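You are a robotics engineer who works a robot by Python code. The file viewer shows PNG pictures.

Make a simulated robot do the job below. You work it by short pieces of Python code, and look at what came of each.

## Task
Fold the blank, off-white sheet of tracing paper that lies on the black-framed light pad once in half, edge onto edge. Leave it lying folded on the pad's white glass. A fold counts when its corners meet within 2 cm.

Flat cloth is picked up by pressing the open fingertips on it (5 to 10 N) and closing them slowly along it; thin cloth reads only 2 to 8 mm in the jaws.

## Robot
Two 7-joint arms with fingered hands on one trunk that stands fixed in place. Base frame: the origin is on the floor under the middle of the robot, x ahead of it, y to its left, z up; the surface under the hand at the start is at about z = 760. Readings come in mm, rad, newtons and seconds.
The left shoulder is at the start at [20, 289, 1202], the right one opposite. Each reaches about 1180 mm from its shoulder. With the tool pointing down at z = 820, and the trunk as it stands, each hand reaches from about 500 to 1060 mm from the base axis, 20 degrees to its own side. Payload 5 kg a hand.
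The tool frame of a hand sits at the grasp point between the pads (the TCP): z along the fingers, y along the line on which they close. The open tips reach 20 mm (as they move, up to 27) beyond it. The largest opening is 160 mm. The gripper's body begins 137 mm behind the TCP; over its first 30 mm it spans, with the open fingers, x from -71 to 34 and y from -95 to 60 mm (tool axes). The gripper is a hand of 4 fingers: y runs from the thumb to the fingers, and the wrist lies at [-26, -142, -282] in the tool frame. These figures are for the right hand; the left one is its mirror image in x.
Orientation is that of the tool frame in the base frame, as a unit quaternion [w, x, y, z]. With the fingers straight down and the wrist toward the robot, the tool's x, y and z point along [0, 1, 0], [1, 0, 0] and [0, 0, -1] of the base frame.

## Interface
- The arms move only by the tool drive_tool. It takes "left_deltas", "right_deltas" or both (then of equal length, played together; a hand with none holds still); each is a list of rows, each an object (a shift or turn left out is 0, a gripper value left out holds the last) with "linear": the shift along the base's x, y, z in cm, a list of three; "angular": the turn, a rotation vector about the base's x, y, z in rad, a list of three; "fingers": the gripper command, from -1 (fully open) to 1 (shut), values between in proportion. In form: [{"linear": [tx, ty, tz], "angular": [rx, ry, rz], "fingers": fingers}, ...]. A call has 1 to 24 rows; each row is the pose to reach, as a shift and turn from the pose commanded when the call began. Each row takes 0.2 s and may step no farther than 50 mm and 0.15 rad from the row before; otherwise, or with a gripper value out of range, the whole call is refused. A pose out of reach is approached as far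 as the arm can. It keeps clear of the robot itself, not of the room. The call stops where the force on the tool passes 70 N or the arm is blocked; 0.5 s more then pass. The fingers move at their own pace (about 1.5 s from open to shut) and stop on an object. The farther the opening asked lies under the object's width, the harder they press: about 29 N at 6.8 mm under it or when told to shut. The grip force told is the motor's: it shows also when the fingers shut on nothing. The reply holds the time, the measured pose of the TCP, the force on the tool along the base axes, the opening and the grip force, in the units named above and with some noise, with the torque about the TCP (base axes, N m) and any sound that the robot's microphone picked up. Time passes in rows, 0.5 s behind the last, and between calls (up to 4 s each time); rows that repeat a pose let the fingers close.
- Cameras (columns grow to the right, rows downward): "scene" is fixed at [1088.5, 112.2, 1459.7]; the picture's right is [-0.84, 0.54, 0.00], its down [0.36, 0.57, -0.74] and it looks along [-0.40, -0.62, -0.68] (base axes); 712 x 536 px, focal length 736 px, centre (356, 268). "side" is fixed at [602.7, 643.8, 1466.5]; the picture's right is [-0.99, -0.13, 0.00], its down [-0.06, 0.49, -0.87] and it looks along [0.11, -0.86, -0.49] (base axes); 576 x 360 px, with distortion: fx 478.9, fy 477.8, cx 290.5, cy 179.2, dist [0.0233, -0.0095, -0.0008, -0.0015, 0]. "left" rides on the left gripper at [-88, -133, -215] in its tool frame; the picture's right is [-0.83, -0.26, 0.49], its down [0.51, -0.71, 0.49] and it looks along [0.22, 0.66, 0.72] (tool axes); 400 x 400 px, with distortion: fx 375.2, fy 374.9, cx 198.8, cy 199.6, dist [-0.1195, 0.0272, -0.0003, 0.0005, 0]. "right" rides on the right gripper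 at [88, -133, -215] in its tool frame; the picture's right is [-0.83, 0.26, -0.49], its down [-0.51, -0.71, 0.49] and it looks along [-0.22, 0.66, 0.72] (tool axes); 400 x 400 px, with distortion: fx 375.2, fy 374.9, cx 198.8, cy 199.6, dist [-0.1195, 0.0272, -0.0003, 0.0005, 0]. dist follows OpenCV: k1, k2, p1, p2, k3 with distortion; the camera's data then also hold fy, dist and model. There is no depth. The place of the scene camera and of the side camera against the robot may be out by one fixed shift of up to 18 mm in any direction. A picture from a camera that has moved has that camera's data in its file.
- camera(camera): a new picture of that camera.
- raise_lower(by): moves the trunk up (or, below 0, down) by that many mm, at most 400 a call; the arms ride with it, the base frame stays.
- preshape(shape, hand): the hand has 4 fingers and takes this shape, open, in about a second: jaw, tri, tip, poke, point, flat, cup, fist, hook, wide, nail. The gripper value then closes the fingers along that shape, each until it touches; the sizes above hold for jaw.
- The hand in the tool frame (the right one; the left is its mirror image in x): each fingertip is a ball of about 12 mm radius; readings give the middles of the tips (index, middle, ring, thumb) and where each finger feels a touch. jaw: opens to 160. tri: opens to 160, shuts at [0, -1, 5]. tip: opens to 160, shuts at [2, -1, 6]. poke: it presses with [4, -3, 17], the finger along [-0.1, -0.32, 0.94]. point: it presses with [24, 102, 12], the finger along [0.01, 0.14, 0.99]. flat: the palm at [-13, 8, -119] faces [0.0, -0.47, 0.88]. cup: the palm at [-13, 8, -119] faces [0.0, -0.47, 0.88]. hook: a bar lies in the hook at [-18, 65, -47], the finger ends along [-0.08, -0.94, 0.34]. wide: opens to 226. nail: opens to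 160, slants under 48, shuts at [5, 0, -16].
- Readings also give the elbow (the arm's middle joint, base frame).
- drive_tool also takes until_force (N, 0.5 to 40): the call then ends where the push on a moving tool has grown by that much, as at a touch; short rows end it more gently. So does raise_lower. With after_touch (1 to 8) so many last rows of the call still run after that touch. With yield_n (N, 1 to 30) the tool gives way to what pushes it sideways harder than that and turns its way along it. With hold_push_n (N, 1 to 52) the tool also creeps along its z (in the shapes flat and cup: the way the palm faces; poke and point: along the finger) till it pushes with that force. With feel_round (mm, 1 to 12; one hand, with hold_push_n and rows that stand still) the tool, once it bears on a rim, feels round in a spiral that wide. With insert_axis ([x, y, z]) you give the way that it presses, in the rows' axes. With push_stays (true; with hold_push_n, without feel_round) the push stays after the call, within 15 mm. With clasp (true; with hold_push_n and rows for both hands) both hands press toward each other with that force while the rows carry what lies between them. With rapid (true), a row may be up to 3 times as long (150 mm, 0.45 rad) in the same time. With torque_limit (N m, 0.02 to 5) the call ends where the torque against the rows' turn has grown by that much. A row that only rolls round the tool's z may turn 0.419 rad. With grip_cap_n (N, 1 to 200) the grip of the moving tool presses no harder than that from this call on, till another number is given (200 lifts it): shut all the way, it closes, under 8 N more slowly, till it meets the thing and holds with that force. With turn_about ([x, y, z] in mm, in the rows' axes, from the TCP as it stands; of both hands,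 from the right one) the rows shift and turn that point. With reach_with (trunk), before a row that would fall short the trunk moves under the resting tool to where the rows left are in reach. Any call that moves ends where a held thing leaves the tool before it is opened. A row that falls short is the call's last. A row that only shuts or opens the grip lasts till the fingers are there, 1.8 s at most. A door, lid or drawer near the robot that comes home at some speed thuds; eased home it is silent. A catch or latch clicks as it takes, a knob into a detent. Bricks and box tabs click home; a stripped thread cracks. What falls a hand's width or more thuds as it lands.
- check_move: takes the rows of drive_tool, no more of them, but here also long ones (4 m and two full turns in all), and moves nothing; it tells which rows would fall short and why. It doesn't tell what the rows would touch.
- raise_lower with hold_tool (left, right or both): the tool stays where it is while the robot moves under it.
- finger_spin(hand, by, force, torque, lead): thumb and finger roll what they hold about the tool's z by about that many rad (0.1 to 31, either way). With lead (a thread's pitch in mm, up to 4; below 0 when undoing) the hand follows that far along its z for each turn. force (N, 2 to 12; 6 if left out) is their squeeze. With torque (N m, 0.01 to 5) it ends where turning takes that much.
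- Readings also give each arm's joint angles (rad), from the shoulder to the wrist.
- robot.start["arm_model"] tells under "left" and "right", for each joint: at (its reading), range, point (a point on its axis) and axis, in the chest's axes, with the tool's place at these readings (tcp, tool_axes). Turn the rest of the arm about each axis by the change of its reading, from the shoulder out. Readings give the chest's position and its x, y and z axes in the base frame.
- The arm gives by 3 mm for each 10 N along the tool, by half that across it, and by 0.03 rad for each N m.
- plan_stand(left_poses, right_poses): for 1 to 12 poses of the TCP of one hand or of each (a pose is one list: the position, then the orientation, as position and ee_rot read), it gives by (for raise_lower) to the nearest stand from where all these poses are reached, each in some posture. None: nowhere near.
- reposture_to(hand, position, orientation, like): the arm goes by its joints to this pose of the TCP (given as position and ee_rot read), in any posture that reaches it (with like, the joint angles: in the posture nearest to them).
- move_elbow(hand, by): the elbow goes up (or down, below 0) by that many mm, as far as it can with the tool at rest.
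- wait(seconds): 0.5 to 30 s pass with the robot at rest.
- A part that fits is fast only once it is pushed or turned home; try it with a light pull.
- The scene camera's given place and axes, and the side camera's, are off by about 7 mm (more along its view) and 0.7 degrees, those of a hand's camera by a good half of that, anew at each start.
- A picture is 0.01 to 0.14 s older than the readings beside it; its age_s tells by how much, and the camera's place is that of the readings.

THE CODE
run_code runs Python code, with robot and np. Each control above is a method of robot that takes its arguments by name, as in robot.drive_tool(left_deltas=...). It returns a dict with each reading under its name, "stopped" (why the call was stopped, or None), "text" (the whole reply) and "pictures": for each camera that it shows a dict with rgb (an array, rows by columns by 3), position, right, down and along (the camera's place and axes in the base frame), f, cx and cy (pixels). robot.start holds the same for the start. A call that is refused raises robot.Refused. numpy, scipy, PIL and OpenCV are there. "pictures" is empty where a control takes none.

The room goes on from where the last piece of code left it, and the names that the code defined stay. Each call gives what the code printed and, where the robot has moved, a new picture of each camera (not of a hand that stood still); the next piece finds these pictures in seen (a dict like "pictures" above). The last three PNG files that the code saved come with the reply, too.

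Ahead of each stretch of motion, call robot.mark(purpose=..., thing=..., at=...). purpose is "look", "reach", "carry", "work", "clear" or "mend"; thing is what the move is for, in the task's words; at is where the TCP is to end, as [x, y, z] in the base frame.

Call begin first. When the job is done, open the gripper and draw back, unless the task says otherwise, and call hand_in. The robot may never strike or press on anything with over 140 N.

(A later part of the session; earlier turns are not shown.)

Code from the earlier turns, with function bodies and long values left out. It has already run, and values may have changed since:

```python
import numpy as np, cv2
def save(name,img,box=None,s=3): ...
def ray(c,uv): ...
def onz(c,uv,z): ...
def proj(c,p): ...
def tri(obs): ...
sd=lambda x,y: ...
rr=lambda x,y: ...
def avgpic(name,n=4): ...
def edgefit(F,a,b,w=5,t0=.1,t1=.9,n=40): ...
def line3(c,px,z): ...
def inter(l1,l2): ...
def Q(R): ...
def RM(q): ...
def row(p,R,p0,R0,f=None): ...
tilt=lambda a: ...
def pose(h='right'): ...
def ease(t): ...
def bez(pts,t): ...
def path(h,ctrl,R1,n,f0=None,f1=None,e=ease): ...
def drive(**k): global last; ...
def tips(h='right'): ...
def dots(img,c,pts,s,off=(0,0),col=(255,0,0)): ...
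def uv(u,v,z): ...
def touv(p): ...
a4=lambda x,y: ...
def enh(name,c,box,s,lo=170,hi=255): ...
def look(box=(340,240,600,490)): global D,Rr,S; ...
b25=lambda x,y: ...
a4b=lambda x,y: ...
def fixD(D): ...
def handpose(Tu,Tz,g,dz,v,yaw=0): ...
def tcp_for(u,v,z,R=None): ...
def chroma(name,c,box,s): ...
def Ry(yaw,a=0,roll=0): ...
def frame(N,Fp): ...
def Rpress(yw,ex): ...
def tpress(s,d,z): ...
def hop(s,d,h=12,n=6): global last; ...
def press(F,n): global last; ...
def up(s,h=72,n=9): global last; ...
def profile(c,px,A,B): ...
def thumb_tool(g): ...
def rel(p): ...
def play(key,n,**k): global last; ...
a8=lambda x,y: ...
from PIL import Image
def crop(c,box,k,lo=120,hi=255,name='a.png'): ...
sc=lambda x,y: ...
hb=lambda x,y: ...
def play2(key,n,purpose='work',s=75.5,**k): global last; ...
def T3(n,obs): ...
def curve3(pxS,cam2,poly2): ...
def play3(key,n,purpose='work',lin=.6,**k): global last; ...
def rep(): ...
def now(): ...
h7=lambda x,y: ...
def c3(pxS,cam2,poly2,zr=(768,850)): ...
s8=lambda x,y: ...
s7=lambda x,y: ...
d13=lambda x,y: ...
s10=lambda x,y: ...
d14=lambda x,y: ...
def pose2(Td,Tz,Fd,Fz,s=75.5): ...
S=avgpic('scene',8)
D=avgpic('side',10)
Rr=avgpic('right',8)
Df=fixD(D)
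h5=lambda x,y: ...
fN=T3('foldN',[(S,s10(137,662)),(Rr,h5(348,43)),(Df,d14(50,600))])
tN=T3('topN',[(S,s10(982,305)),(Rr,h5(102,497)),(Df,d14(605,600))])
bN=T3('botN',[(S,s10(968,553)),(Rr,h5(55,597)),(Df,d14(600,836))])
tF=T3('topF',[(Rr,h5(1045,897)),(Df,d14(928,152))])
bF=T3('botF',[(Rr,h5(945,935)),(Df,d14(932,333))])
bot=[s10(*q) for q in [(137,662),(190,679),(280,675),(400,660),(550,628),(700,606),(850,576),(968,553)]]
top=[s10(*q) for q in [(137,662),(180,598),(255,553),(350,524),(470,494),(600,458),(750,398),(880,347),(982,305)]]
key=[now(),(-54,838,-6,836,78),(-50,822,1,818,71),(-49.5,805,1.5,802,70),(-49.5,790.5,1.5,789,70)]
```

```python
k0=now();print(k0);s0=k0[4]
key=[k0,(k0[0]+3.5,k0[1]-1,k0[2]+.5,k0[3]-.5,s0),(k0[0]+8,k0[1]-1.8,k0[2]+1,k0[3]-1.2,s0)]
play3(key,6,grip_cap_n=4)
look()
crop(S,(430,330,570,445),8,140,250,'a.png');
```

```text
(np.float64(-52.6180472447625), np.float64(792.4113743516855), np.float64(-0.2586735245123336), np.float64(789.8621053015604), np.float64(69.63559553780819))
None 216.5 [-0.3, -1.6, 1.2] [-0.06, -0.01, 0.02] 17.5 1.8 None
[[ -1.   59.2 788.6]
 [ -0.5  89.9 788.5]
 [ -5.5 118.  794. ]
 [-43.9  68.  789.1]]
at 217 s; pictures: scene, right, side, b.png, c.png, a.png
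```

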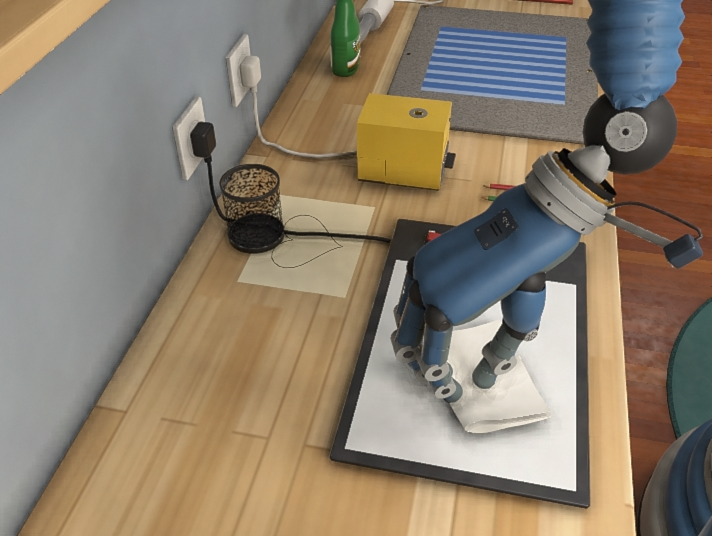

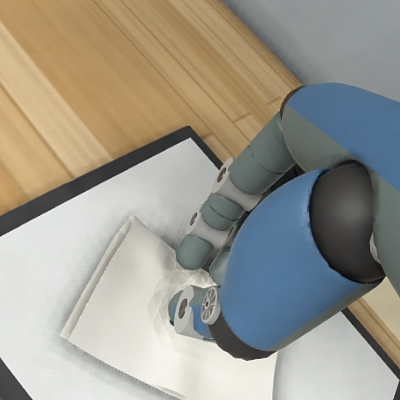

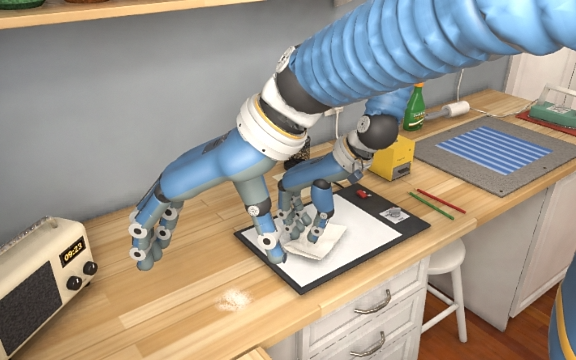

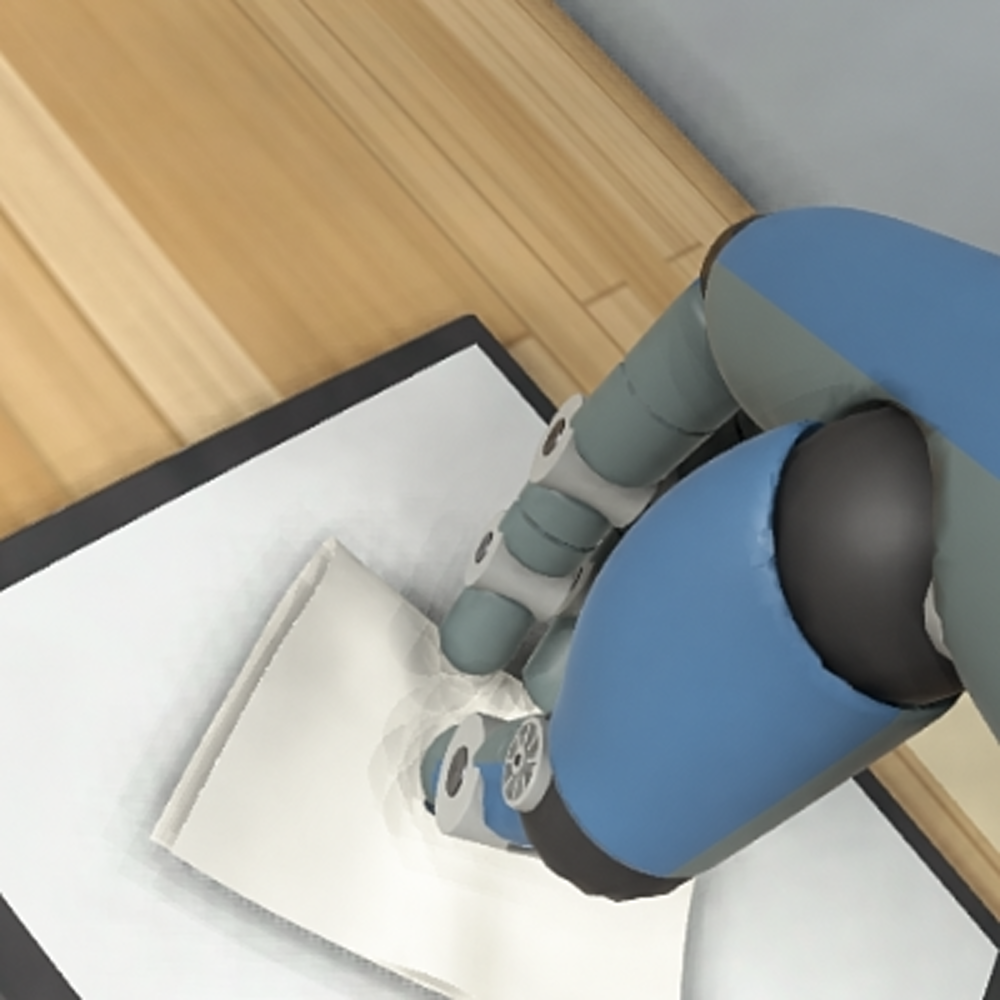

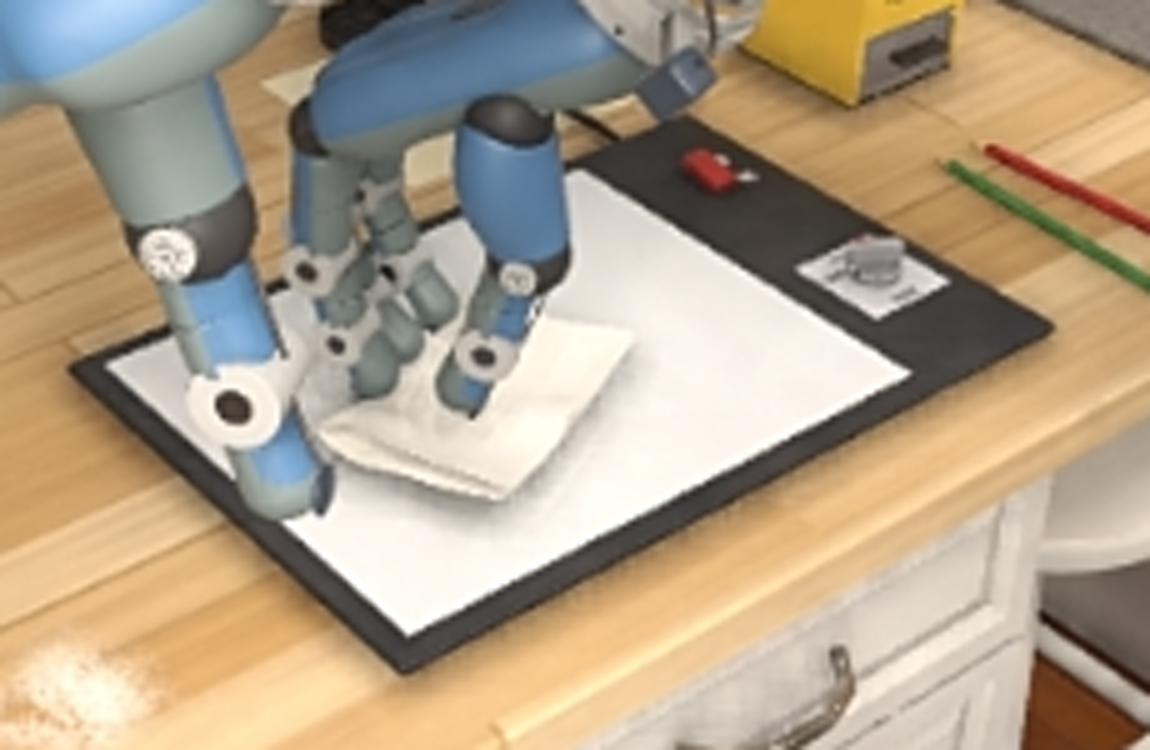

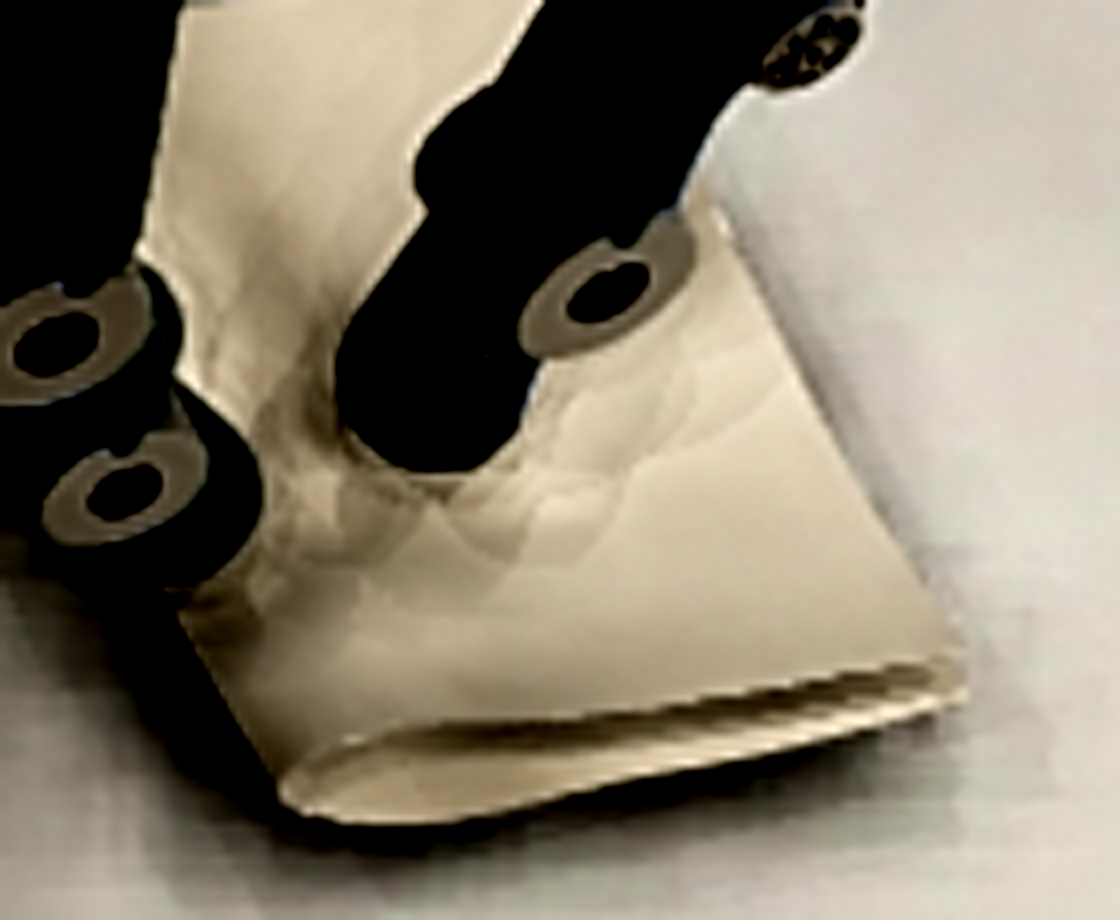

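```python
k0=now();print(k0);s0=k0[4]
key=[k0,(-47,798,3,798,68),(-55,799,11,797,69),(-56,791,11,788,70)]
play3(key,9,purpose='mend',grip_cap_n=4)
look()
crop(S,(430,330,570,445),8,140,250,'a.png');
```

```text
(np.float64(-43.90817436266891), np.float64(789.0658351891316), np.float64(-0.7844082512472894), np.float64(788.538848019127), np.float64(65.74570720681892))
None 218.9 [-0.2, -0.2, -0.8] [-0.01, 0.02, 0.01] 41.6 0.0 None
[[ 11.8  62.2 788.1]
 [ 11.2  93.8 788.5]
 [ 10.6 120.8 794.2]
 [-55.6  72.3 789.9]]
at 219 s; pictures: scene, right, side, b.png, c.png, a.png
```

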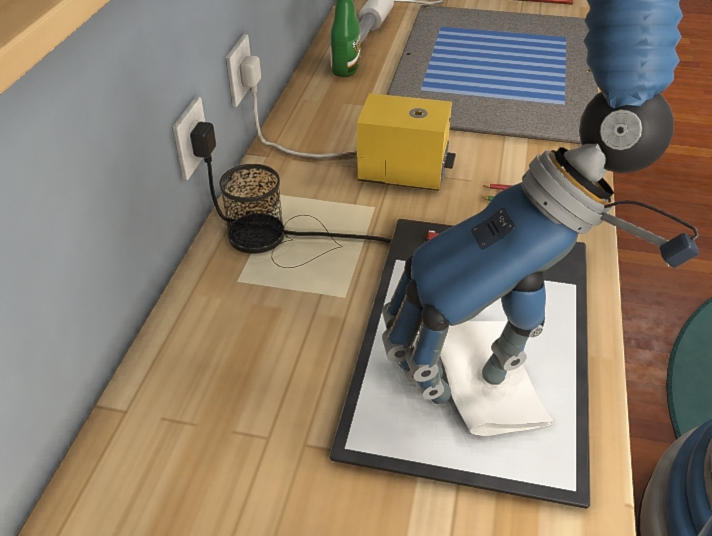

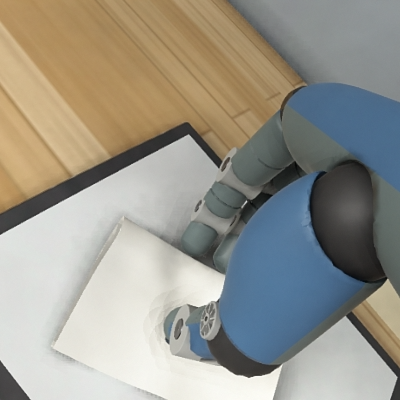

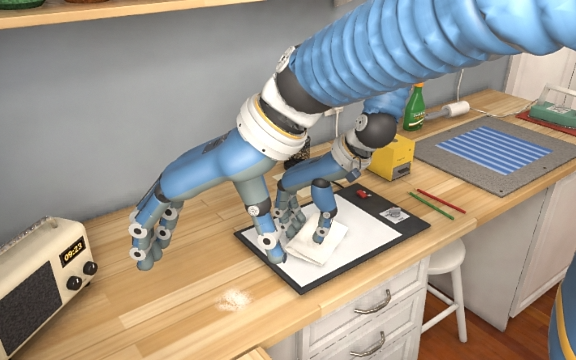

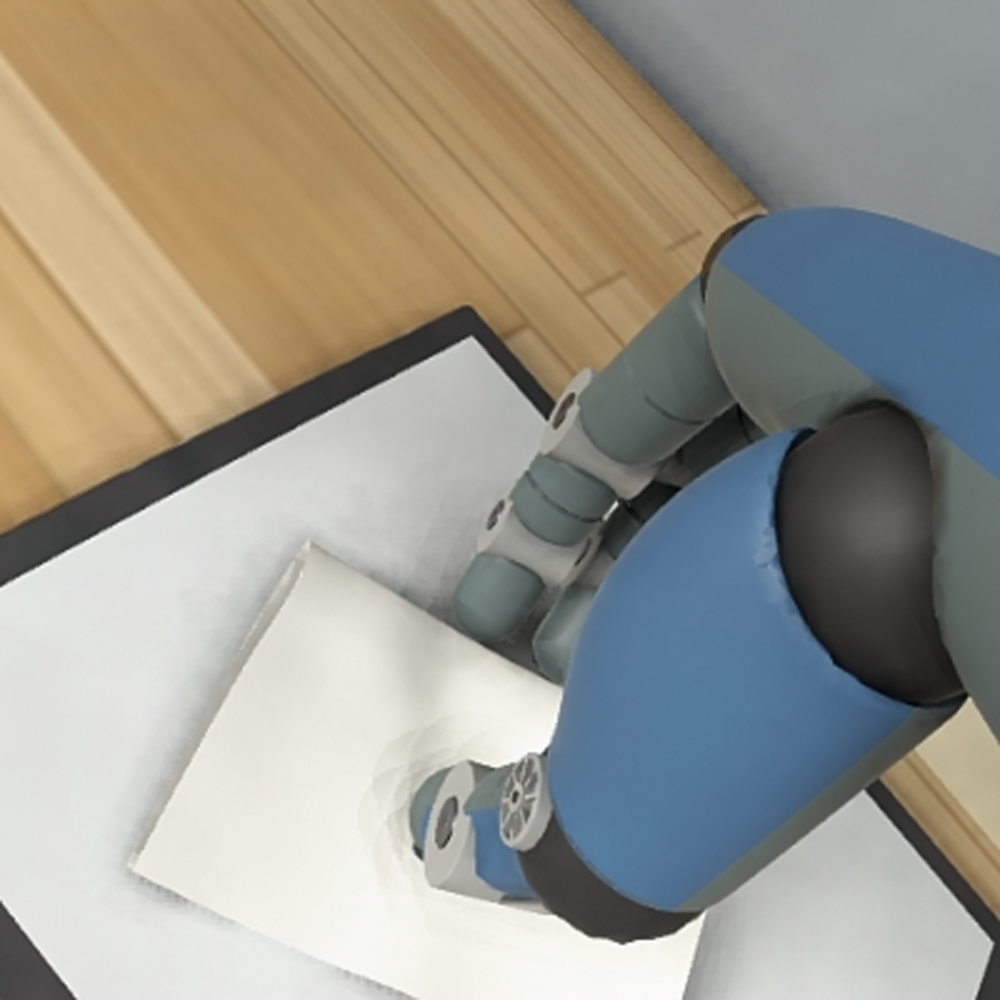

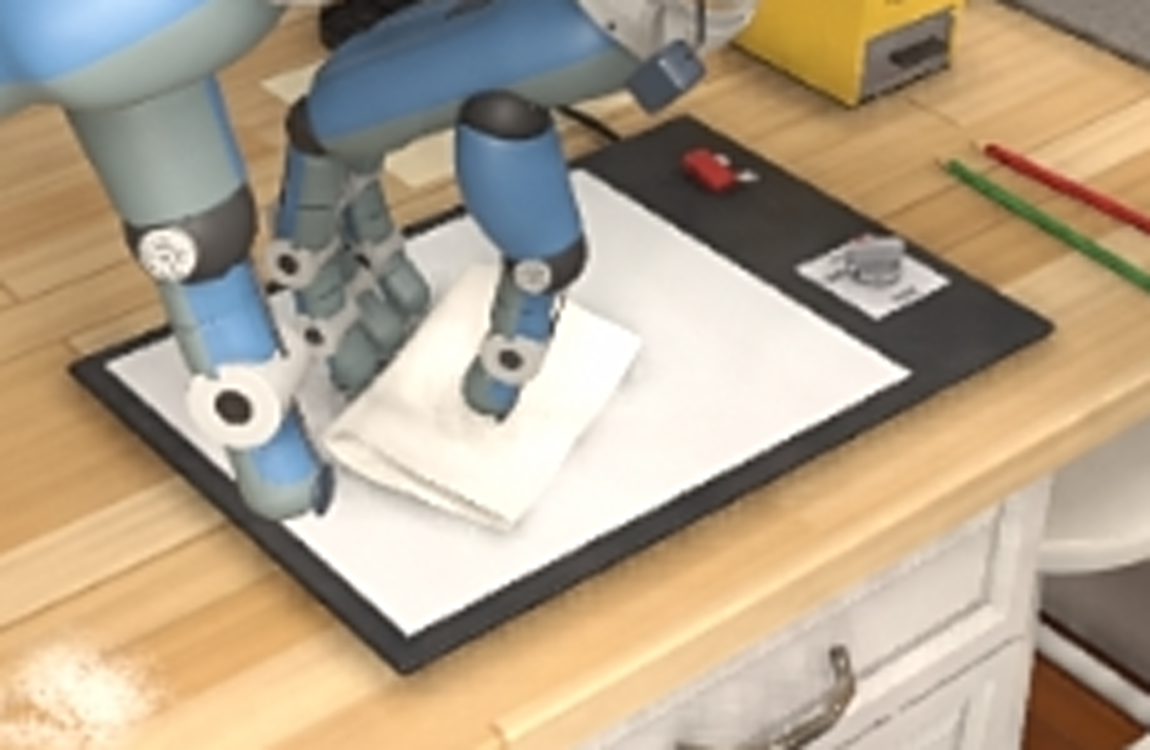

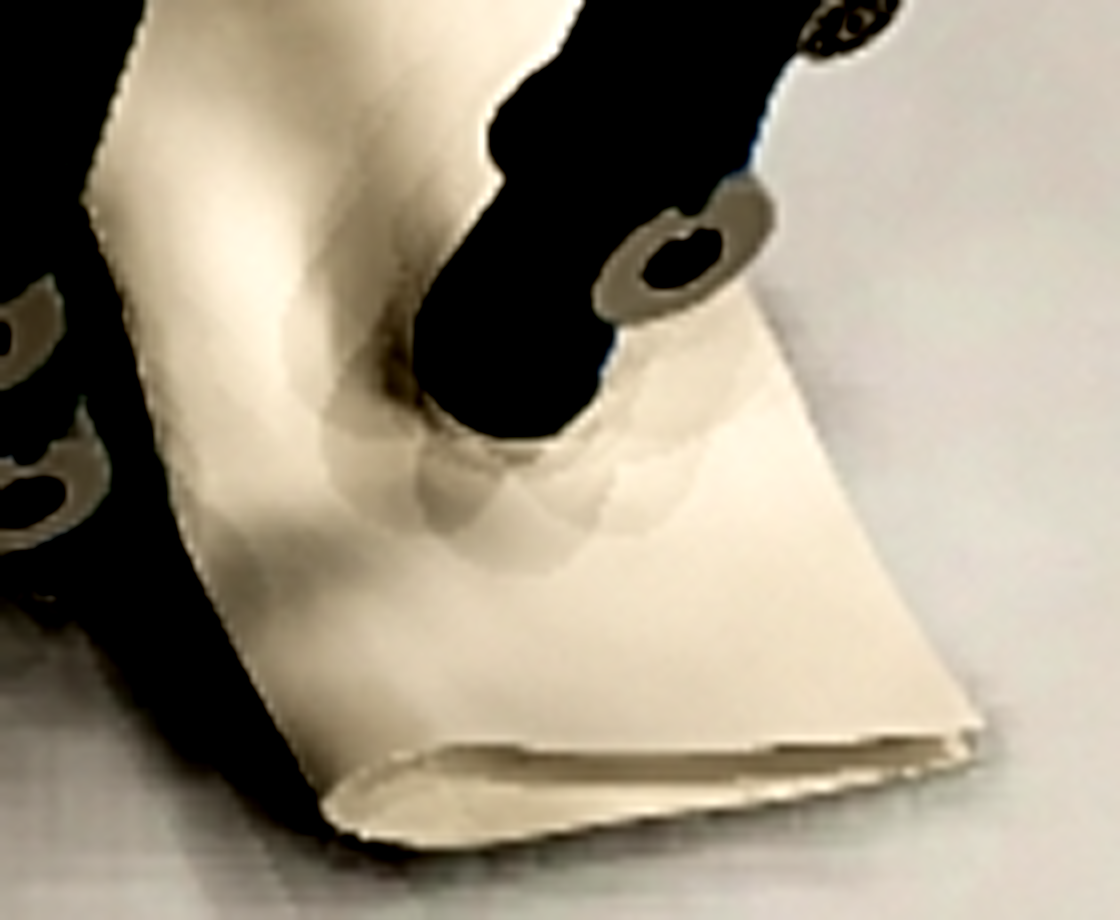

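```python
s8=lambda x,y:(430+(x+.5)/8-.5,330+(y+.5)/8-.5)
Df=fixD(D)
fN=T3('foldN',[(S,s8(321,805)),(Rr,b25(308,540)),(Df,sd(326,437))])
tN=T3('topN',[(S,s8(992,728)),(Rr,b25(131,866)),(Df,sd(512,522))])
print('topF',[rel(onz(Df,sd(643,340),z)) for z in (775,780,785)])
print('edge',rel(onz(Rr,b25(420,1000),777)))
print(c3([s8(321,805),s8(250,675),s8(190,550),s8(160,430),s8(125,305),s8(85,200)],Rr,[b25(308,540),b25(390,585),b25(470,635),b25(560,688),b25(640,735)],(770,805)))
```

```text
foldN [ -3.6   3.6 792.3] [1.1 1.3 1.9]
topN [-99.2  -2.4 782.3] [1.5 2.5 1.9]
topF [array([[-104.4,  162.1,  775. ]]), array([[-106.4,  155.3,  780. ]]), array([[-108.5,  148.4,  785. ]])]
edge [[-99.2  76.8 777. ]]
[[ -2.6   4.1 792.2]
 [ -1.8  28.2 790. ]
 [ -2.2  52.4 787.2]
 [ -4.9  72.5 789. ]
 [ -7.4  94.6 790.5]
 [ -8.8 115.5 790. ]]
at 219 s; pictures: none, as the robot has not moved
```

```python
k0=now();print(k0);s0=k0[4]
key=[k0,(-51,790,9.5,787.6,s0),(-44.5,790.3,9,787.2,s0)]
play3(key,8,grip_cap_n=4)
look()
crop(S,(430,330,570,445),8,140,250,'a.png');
```

```text
(np.float64(-55.64485993970741), np.float64(789.9461648734053), np.float64(11.471751710198625), np.float64(788.2922067860352), np.float64(69.9538649226152))
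None 221.3 [-0.3, -0.6, -0.5] [0.01, 0.0, 0.0] 30.5 3.7 None
[[  7.7  60.4 788.8]
 [  9.   90.4 787.1]
 [  4.  119.  794. ]
 [-44.2  68.  791.8]]
at 221 s; pictures: scene, right, side, b.png, c.png, a.png
```

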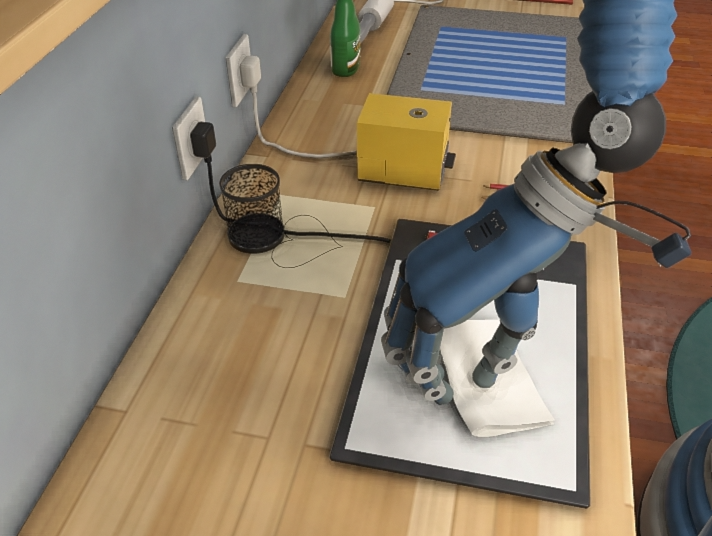

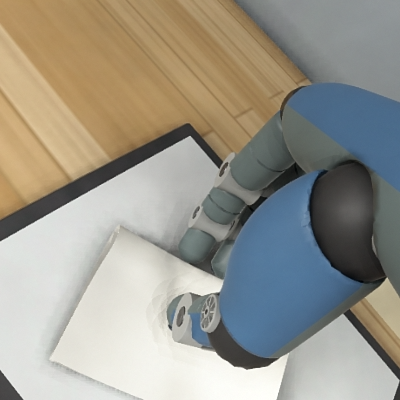

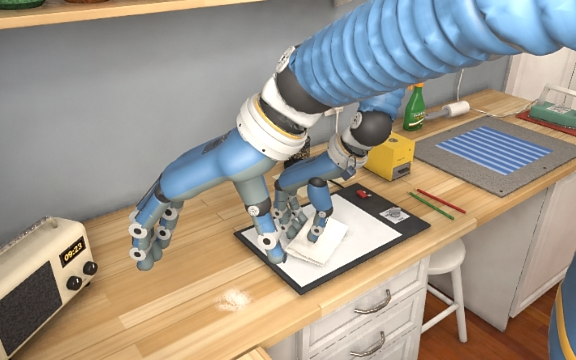

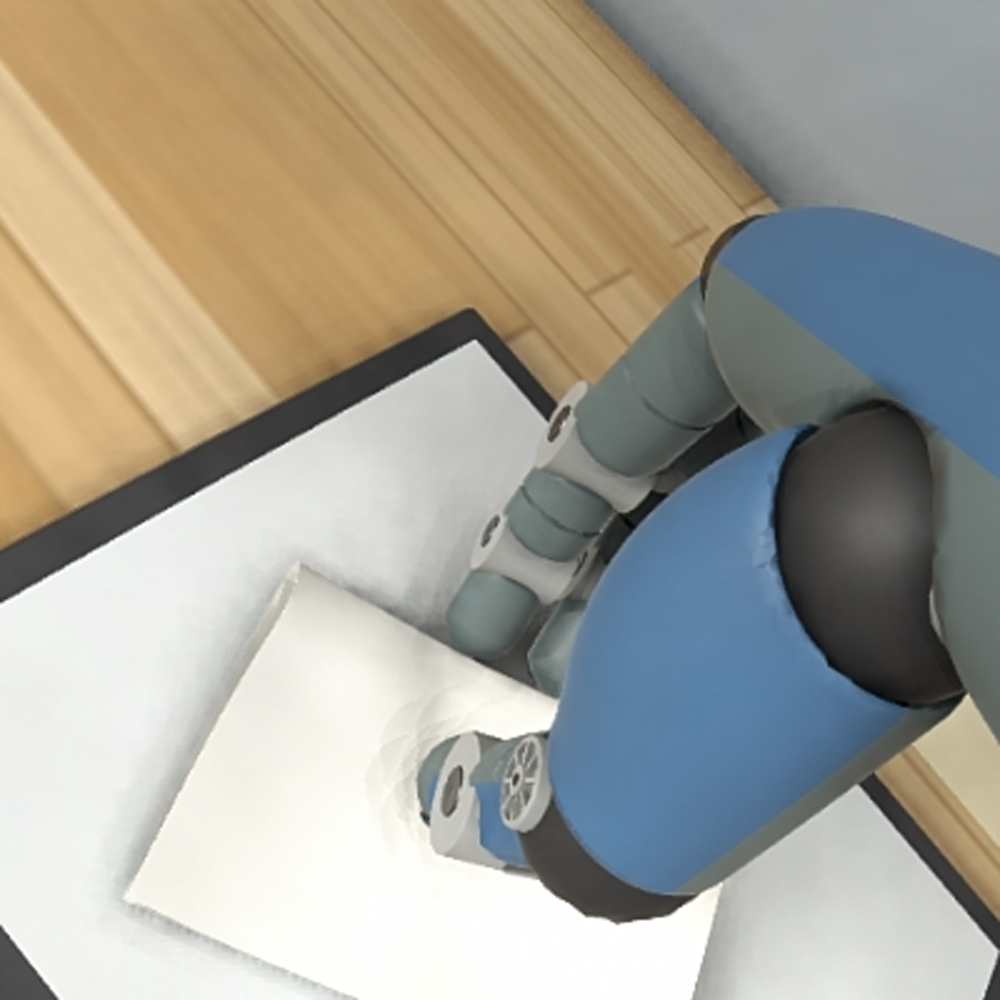

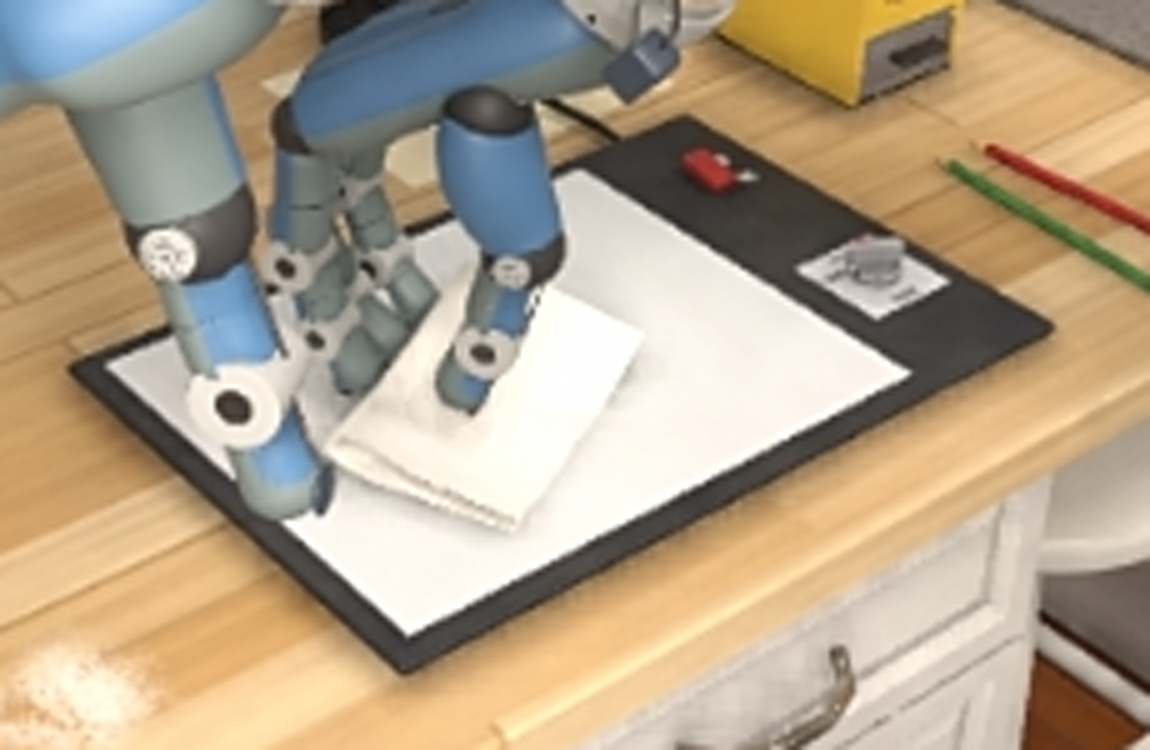

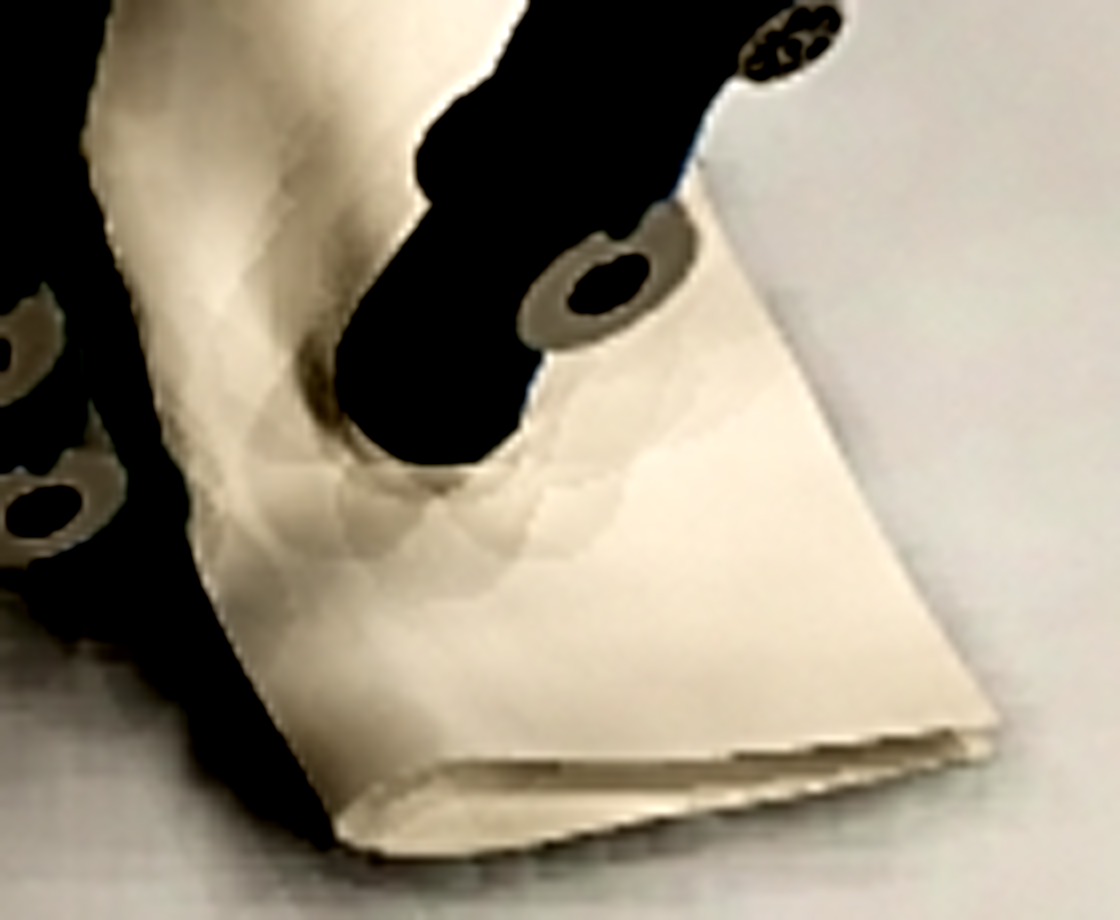

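```python
import math
def sim(rest,X0,traj,steps=24000,ty=55,k=14.,w=0.006,muf=.5,mug=.3,mup=.6,pin=None,rel_steps=9000,snap=6):
    # nodes: E',D',C',B',A,B,C,D,E ; x inward positive ; hinge angle >0 inward
    X=np.array(X0,float);Vv=np.zeros_like(X);r=np.radians(np.array(rest,float));TY=math.radians(ty);dt=.12
    wt=np.ones(9)*w;wt[[0,8]]*=.5;gs=np.zeros(9);bs={};ps=np.zeros(4);out=[];prevB=None;prevth=None
    for it in range(steps+rel_steps):
        e=X[1:]-X[:-1];l=np.hypot(e[:,0],e[:,1]);t=e/l[:,None];F=np.zeros((9,2))
        f=(8*(l-25))[:,None]*t;F[:-1]+=f;F[1:]-=f
        th=-np.arctan2(t[:-1,0]*t[1:,1]-t[:-1,1]*t[1:,0],(t[:-1]*t[1:]).sum(1))
        if th[3]<-1:th[3]+=2*np.pi
        r=np.clip(r,th-TY,th+TY);M=k*(th-r)
        n=np.stack([-t[:,1],t[:,0]],1)/l[:,None]
        f1=M[:,None]*n[1:];F[2:]+=f1;F[1:-1]-=f1
        f0=-M[:,None]*n[:-1];F[1:-1]+=f0;F[:-2]-=f0
        F[:,1]-=wt
        N=np.maximum(0,1-X[:,1])*4;F[:,1]+=N
        gs=np.clip(gs+Vv[:,0]*dt*2,-mug*N,mug*N);F[:,0]-=gs
        for j in range(5,9):
            for i in range(4):
                u=((X[j]-X[i])@t[i])/l[i]
                if -.05<=u<=1 and not(j==5 and i==3 and u>.5):
                    nn=np.array([t[i,1],-t[i,0]]);d=(X[j]-X[i])@nn
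                    if -4<d<2:
                        Nn=(2-d)*3;vt=(Vv[j]-(1-u)*Vv[i]-u*Vv[i+1])@t[i]
                        ps[j-5]=min(max(ps[j-5]+vt*dt*2,-mup*Nn),mup*Nn);ff=Nn*nn-ps[j-5]*t[i];F[j]+=ff;F[i]-=(1-u)*ff;F[i+1]-=u*ff
                    break
        if it<steps:
            B=np.array(traj(it/steps),float);vb=(B-prevB)/dt if prevB is not None else B*0;prevB=B
            for b in range(len(B)):
                u=np.clip(((B[b]-X[:-1])*t).sum(1)/l,0,1);Q=X[:-1]+u[:,None]*e;dv=Q-B[b];d=np.hypot(dv[:,0],dv[:,1])
                for i in range(8):
                    if d[i]<13.5:
                        nn=dv[i]/d[i];tt=np.array([-nn[1],nn[0]]);Nn=(13.5-d[i])*2;vt=((1-u[i])*Vv[i]+u[i]*Vv[i+1]-vb[b])@tt
                        s=min(max(bs.get((b,i),0)+vt*dt*2,-muf*Nn),muf*Nn);bs[b,i]=s;ff=Nn*nn-s*tt;F[i]+=(1-u[i])*ff;F[i+1]+=u[i]*ff
                    else: bs[b,i]=0
            if pin is not None:
                for j,p in pin: F[j]+=3*(np.array(p)-X[j])
            if it%(steps//snap)==0 or it==steps-1: out.append((X.copy(),B.copy(),np.degrees(th)))
        Vv+=dt*(F-.035*Vv);X+=dt*Vv
    out.append((X.copy(),np.zeros((0,2)),np.degrees(th)))
    return out,np.degrees(r)
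def chain(th):
    X=[np.array([100.,1])];a=np.pi
    for i in range(8):
        X.append(X[-1]+25*np.array([np.cos(a),np.sin(a)]))
        if i<7:a-=np.radians(th[i])
    return np.array(X)
def draw(runs,name='a.png'):
    W=max(len(o) for o in runs);im=np.full((170*len(runs),230*W,3),255,np.uint8)
    for r_,o in enumerate(runs):
        for c,(X,B,th) in enumerate(o):
            P=lambda p:(int(c*230+50+p[0]*1.5),int(r_*170+150-p[1]*1.5))
            cv2.line(im,P((-30,0)),P((115,0)),(180,180,180),1)
            for i in range(8):cv2.line(im,P(X[i]),P(X[i+1]),(0,0,200) if i>3 else (200,0,0),2,cv2.LINE_AA)
            for b in B:cv2.circle(im,P(b),20,(0,140,0),1,cv2.LINE_AA)
            cv2.putText(im,' '.join('%d'%a for a in th[1:]),(c*230+5,r_*170+15),0,.42,(0,0,0),1)
            cv2.putText(im,'gap %.0f'%np.linalg.norm(X[0]-X[8]),(c*230+5,r_*170+32),0,.42,(0,0,0),1)
    Image.fromarray(im).save(name)
def keys(*K):
    K=np.array(K,float);ts=np.linspace(0,1,len(K))
    return lambda t:[[np.interp(t,ts,K[:,2*b]),np.interp(t,ts,K[:,2*b+1])] for b in range(K.shape[1]//2)]
import time;t0=time.time()
rest=[0,0,20,112,37,-13,0]
o,r=sim(rest,chain(rest),lambda t:[[-60,60]],steps=60,rel_steps=9000,snap=1);Xf=o[-1][0];print(o[-1][2],Xf.T,time.time()-t0)
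```

```text
[ -0.    0.   21.8 116.3  39.7 -11.8   0.3] [[100.   75.   50.   25.    1.8  20.4  45.4  69.6  93.9]
 [  1.    1.    1.    1.   10.3  27.   27.9  34.   39.9]] 0.4909036159515381
at 221 s; pictures: none, as the robot has not moved
```

```python
runs=[]
for K in [[(110,48,-12,14),(103,36,-12,14),(92,19,-12,14),(78,16,-12,14),(64,16,-12,14),(52,16,-12,14)],
          [(110,48,-12,14),(103,36,-12,14),(92,19,-12,14),(78,16,-12,20),(60,18,-8,26),(46,18,-4,28)],
          [(110,48,-12,14),(103,36,-12,14),(92,19,-12,14),(78,16,-12,16),(60,18,-10,20),(36,22,-8,24)],
          [(62,48,-14,16),(62,15.5,-14,16),(62,15.5,-5,17),(62,15.5,3,25),(62,15.5,12,28),(62,15.5,20,30)]]:
    o,r=sim(rest,Xf,keys(*K));runs.append(o);print(r)
draw(runs)
```

```text
[  0.    0.   20.  112.   37.   45.7   0. ]
[  0.    0.   20.  112.   37.   72.6   0. ]
[  0.    0.   20.  112.   37.   86.9   0. ]
[  0.    0.   33.3 112.   55.9 -51.2   0. ]
at 221 s; pictures: a.png
```

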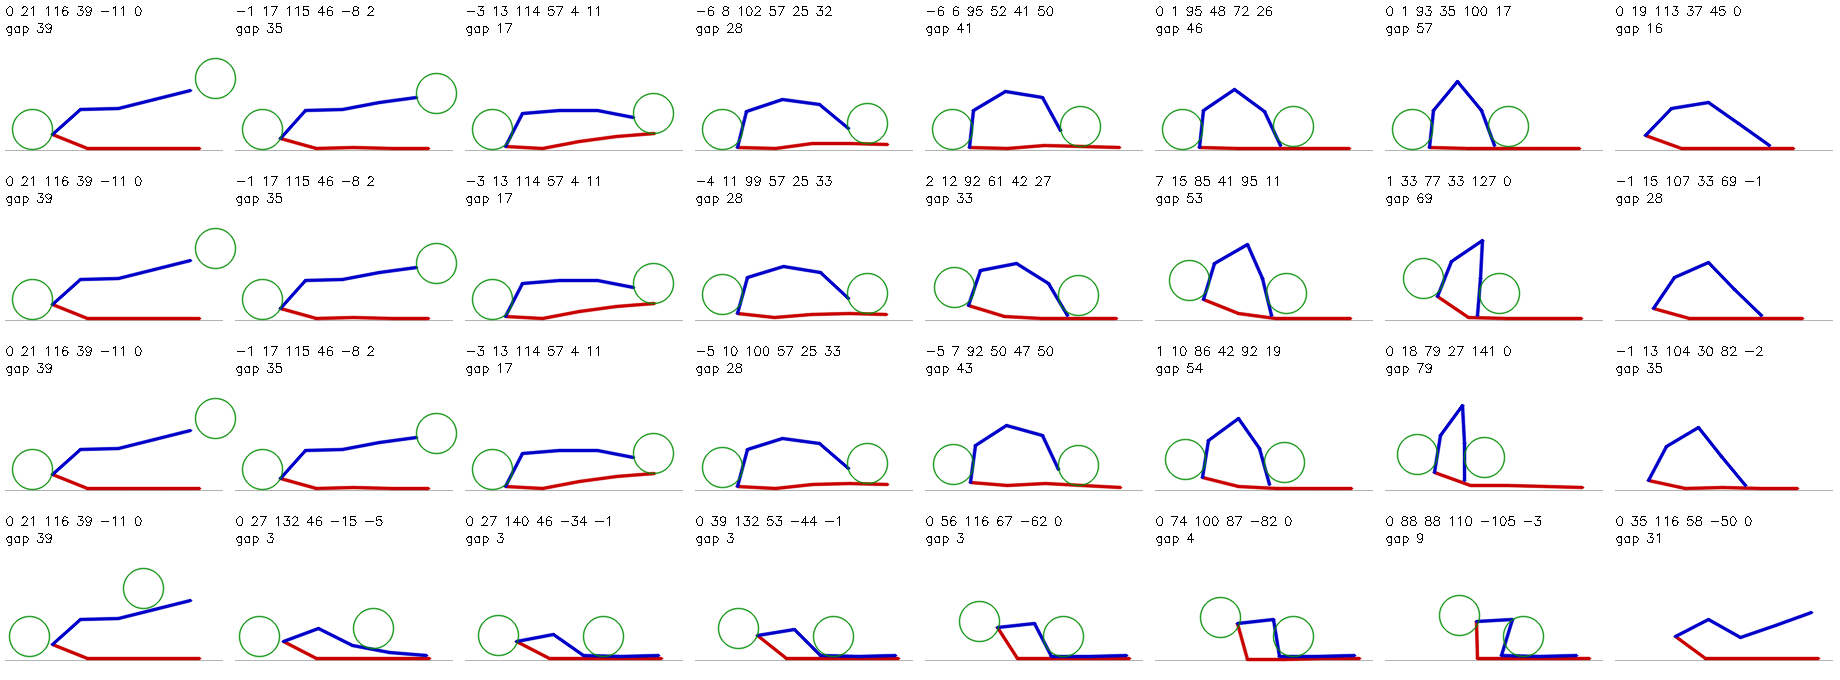

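```python
k0=now();print(k0);s0=k0[4]
key=[k0,(-45,812,13,800,70),(-50,842,15,815,72),(-85,852,15,812,73),(-122,842,15,805,73)]
play3(key,14,purpose='reach',grip_cap_n=6)
look()
```

```text
(np.float64(-44.23199403237921), np.float64(791.7803566106983), np.float64(8.35337726192339), np.float64(787.957825534766), np.float64(65.72782086797525))
None 225.6 [0.6, 0.9, 0.5] [0.0, 0.02, 0.0] 115.8 0.1 None
[[  13.6   65.4  803. ]
 [  13.    97.3  804. ]
 [  14.5  125.7  807.6]
 [-122.9   72.6  840.9]]
at 226 s; pictures: scene, right, side, a.png, b.png, c.png
```

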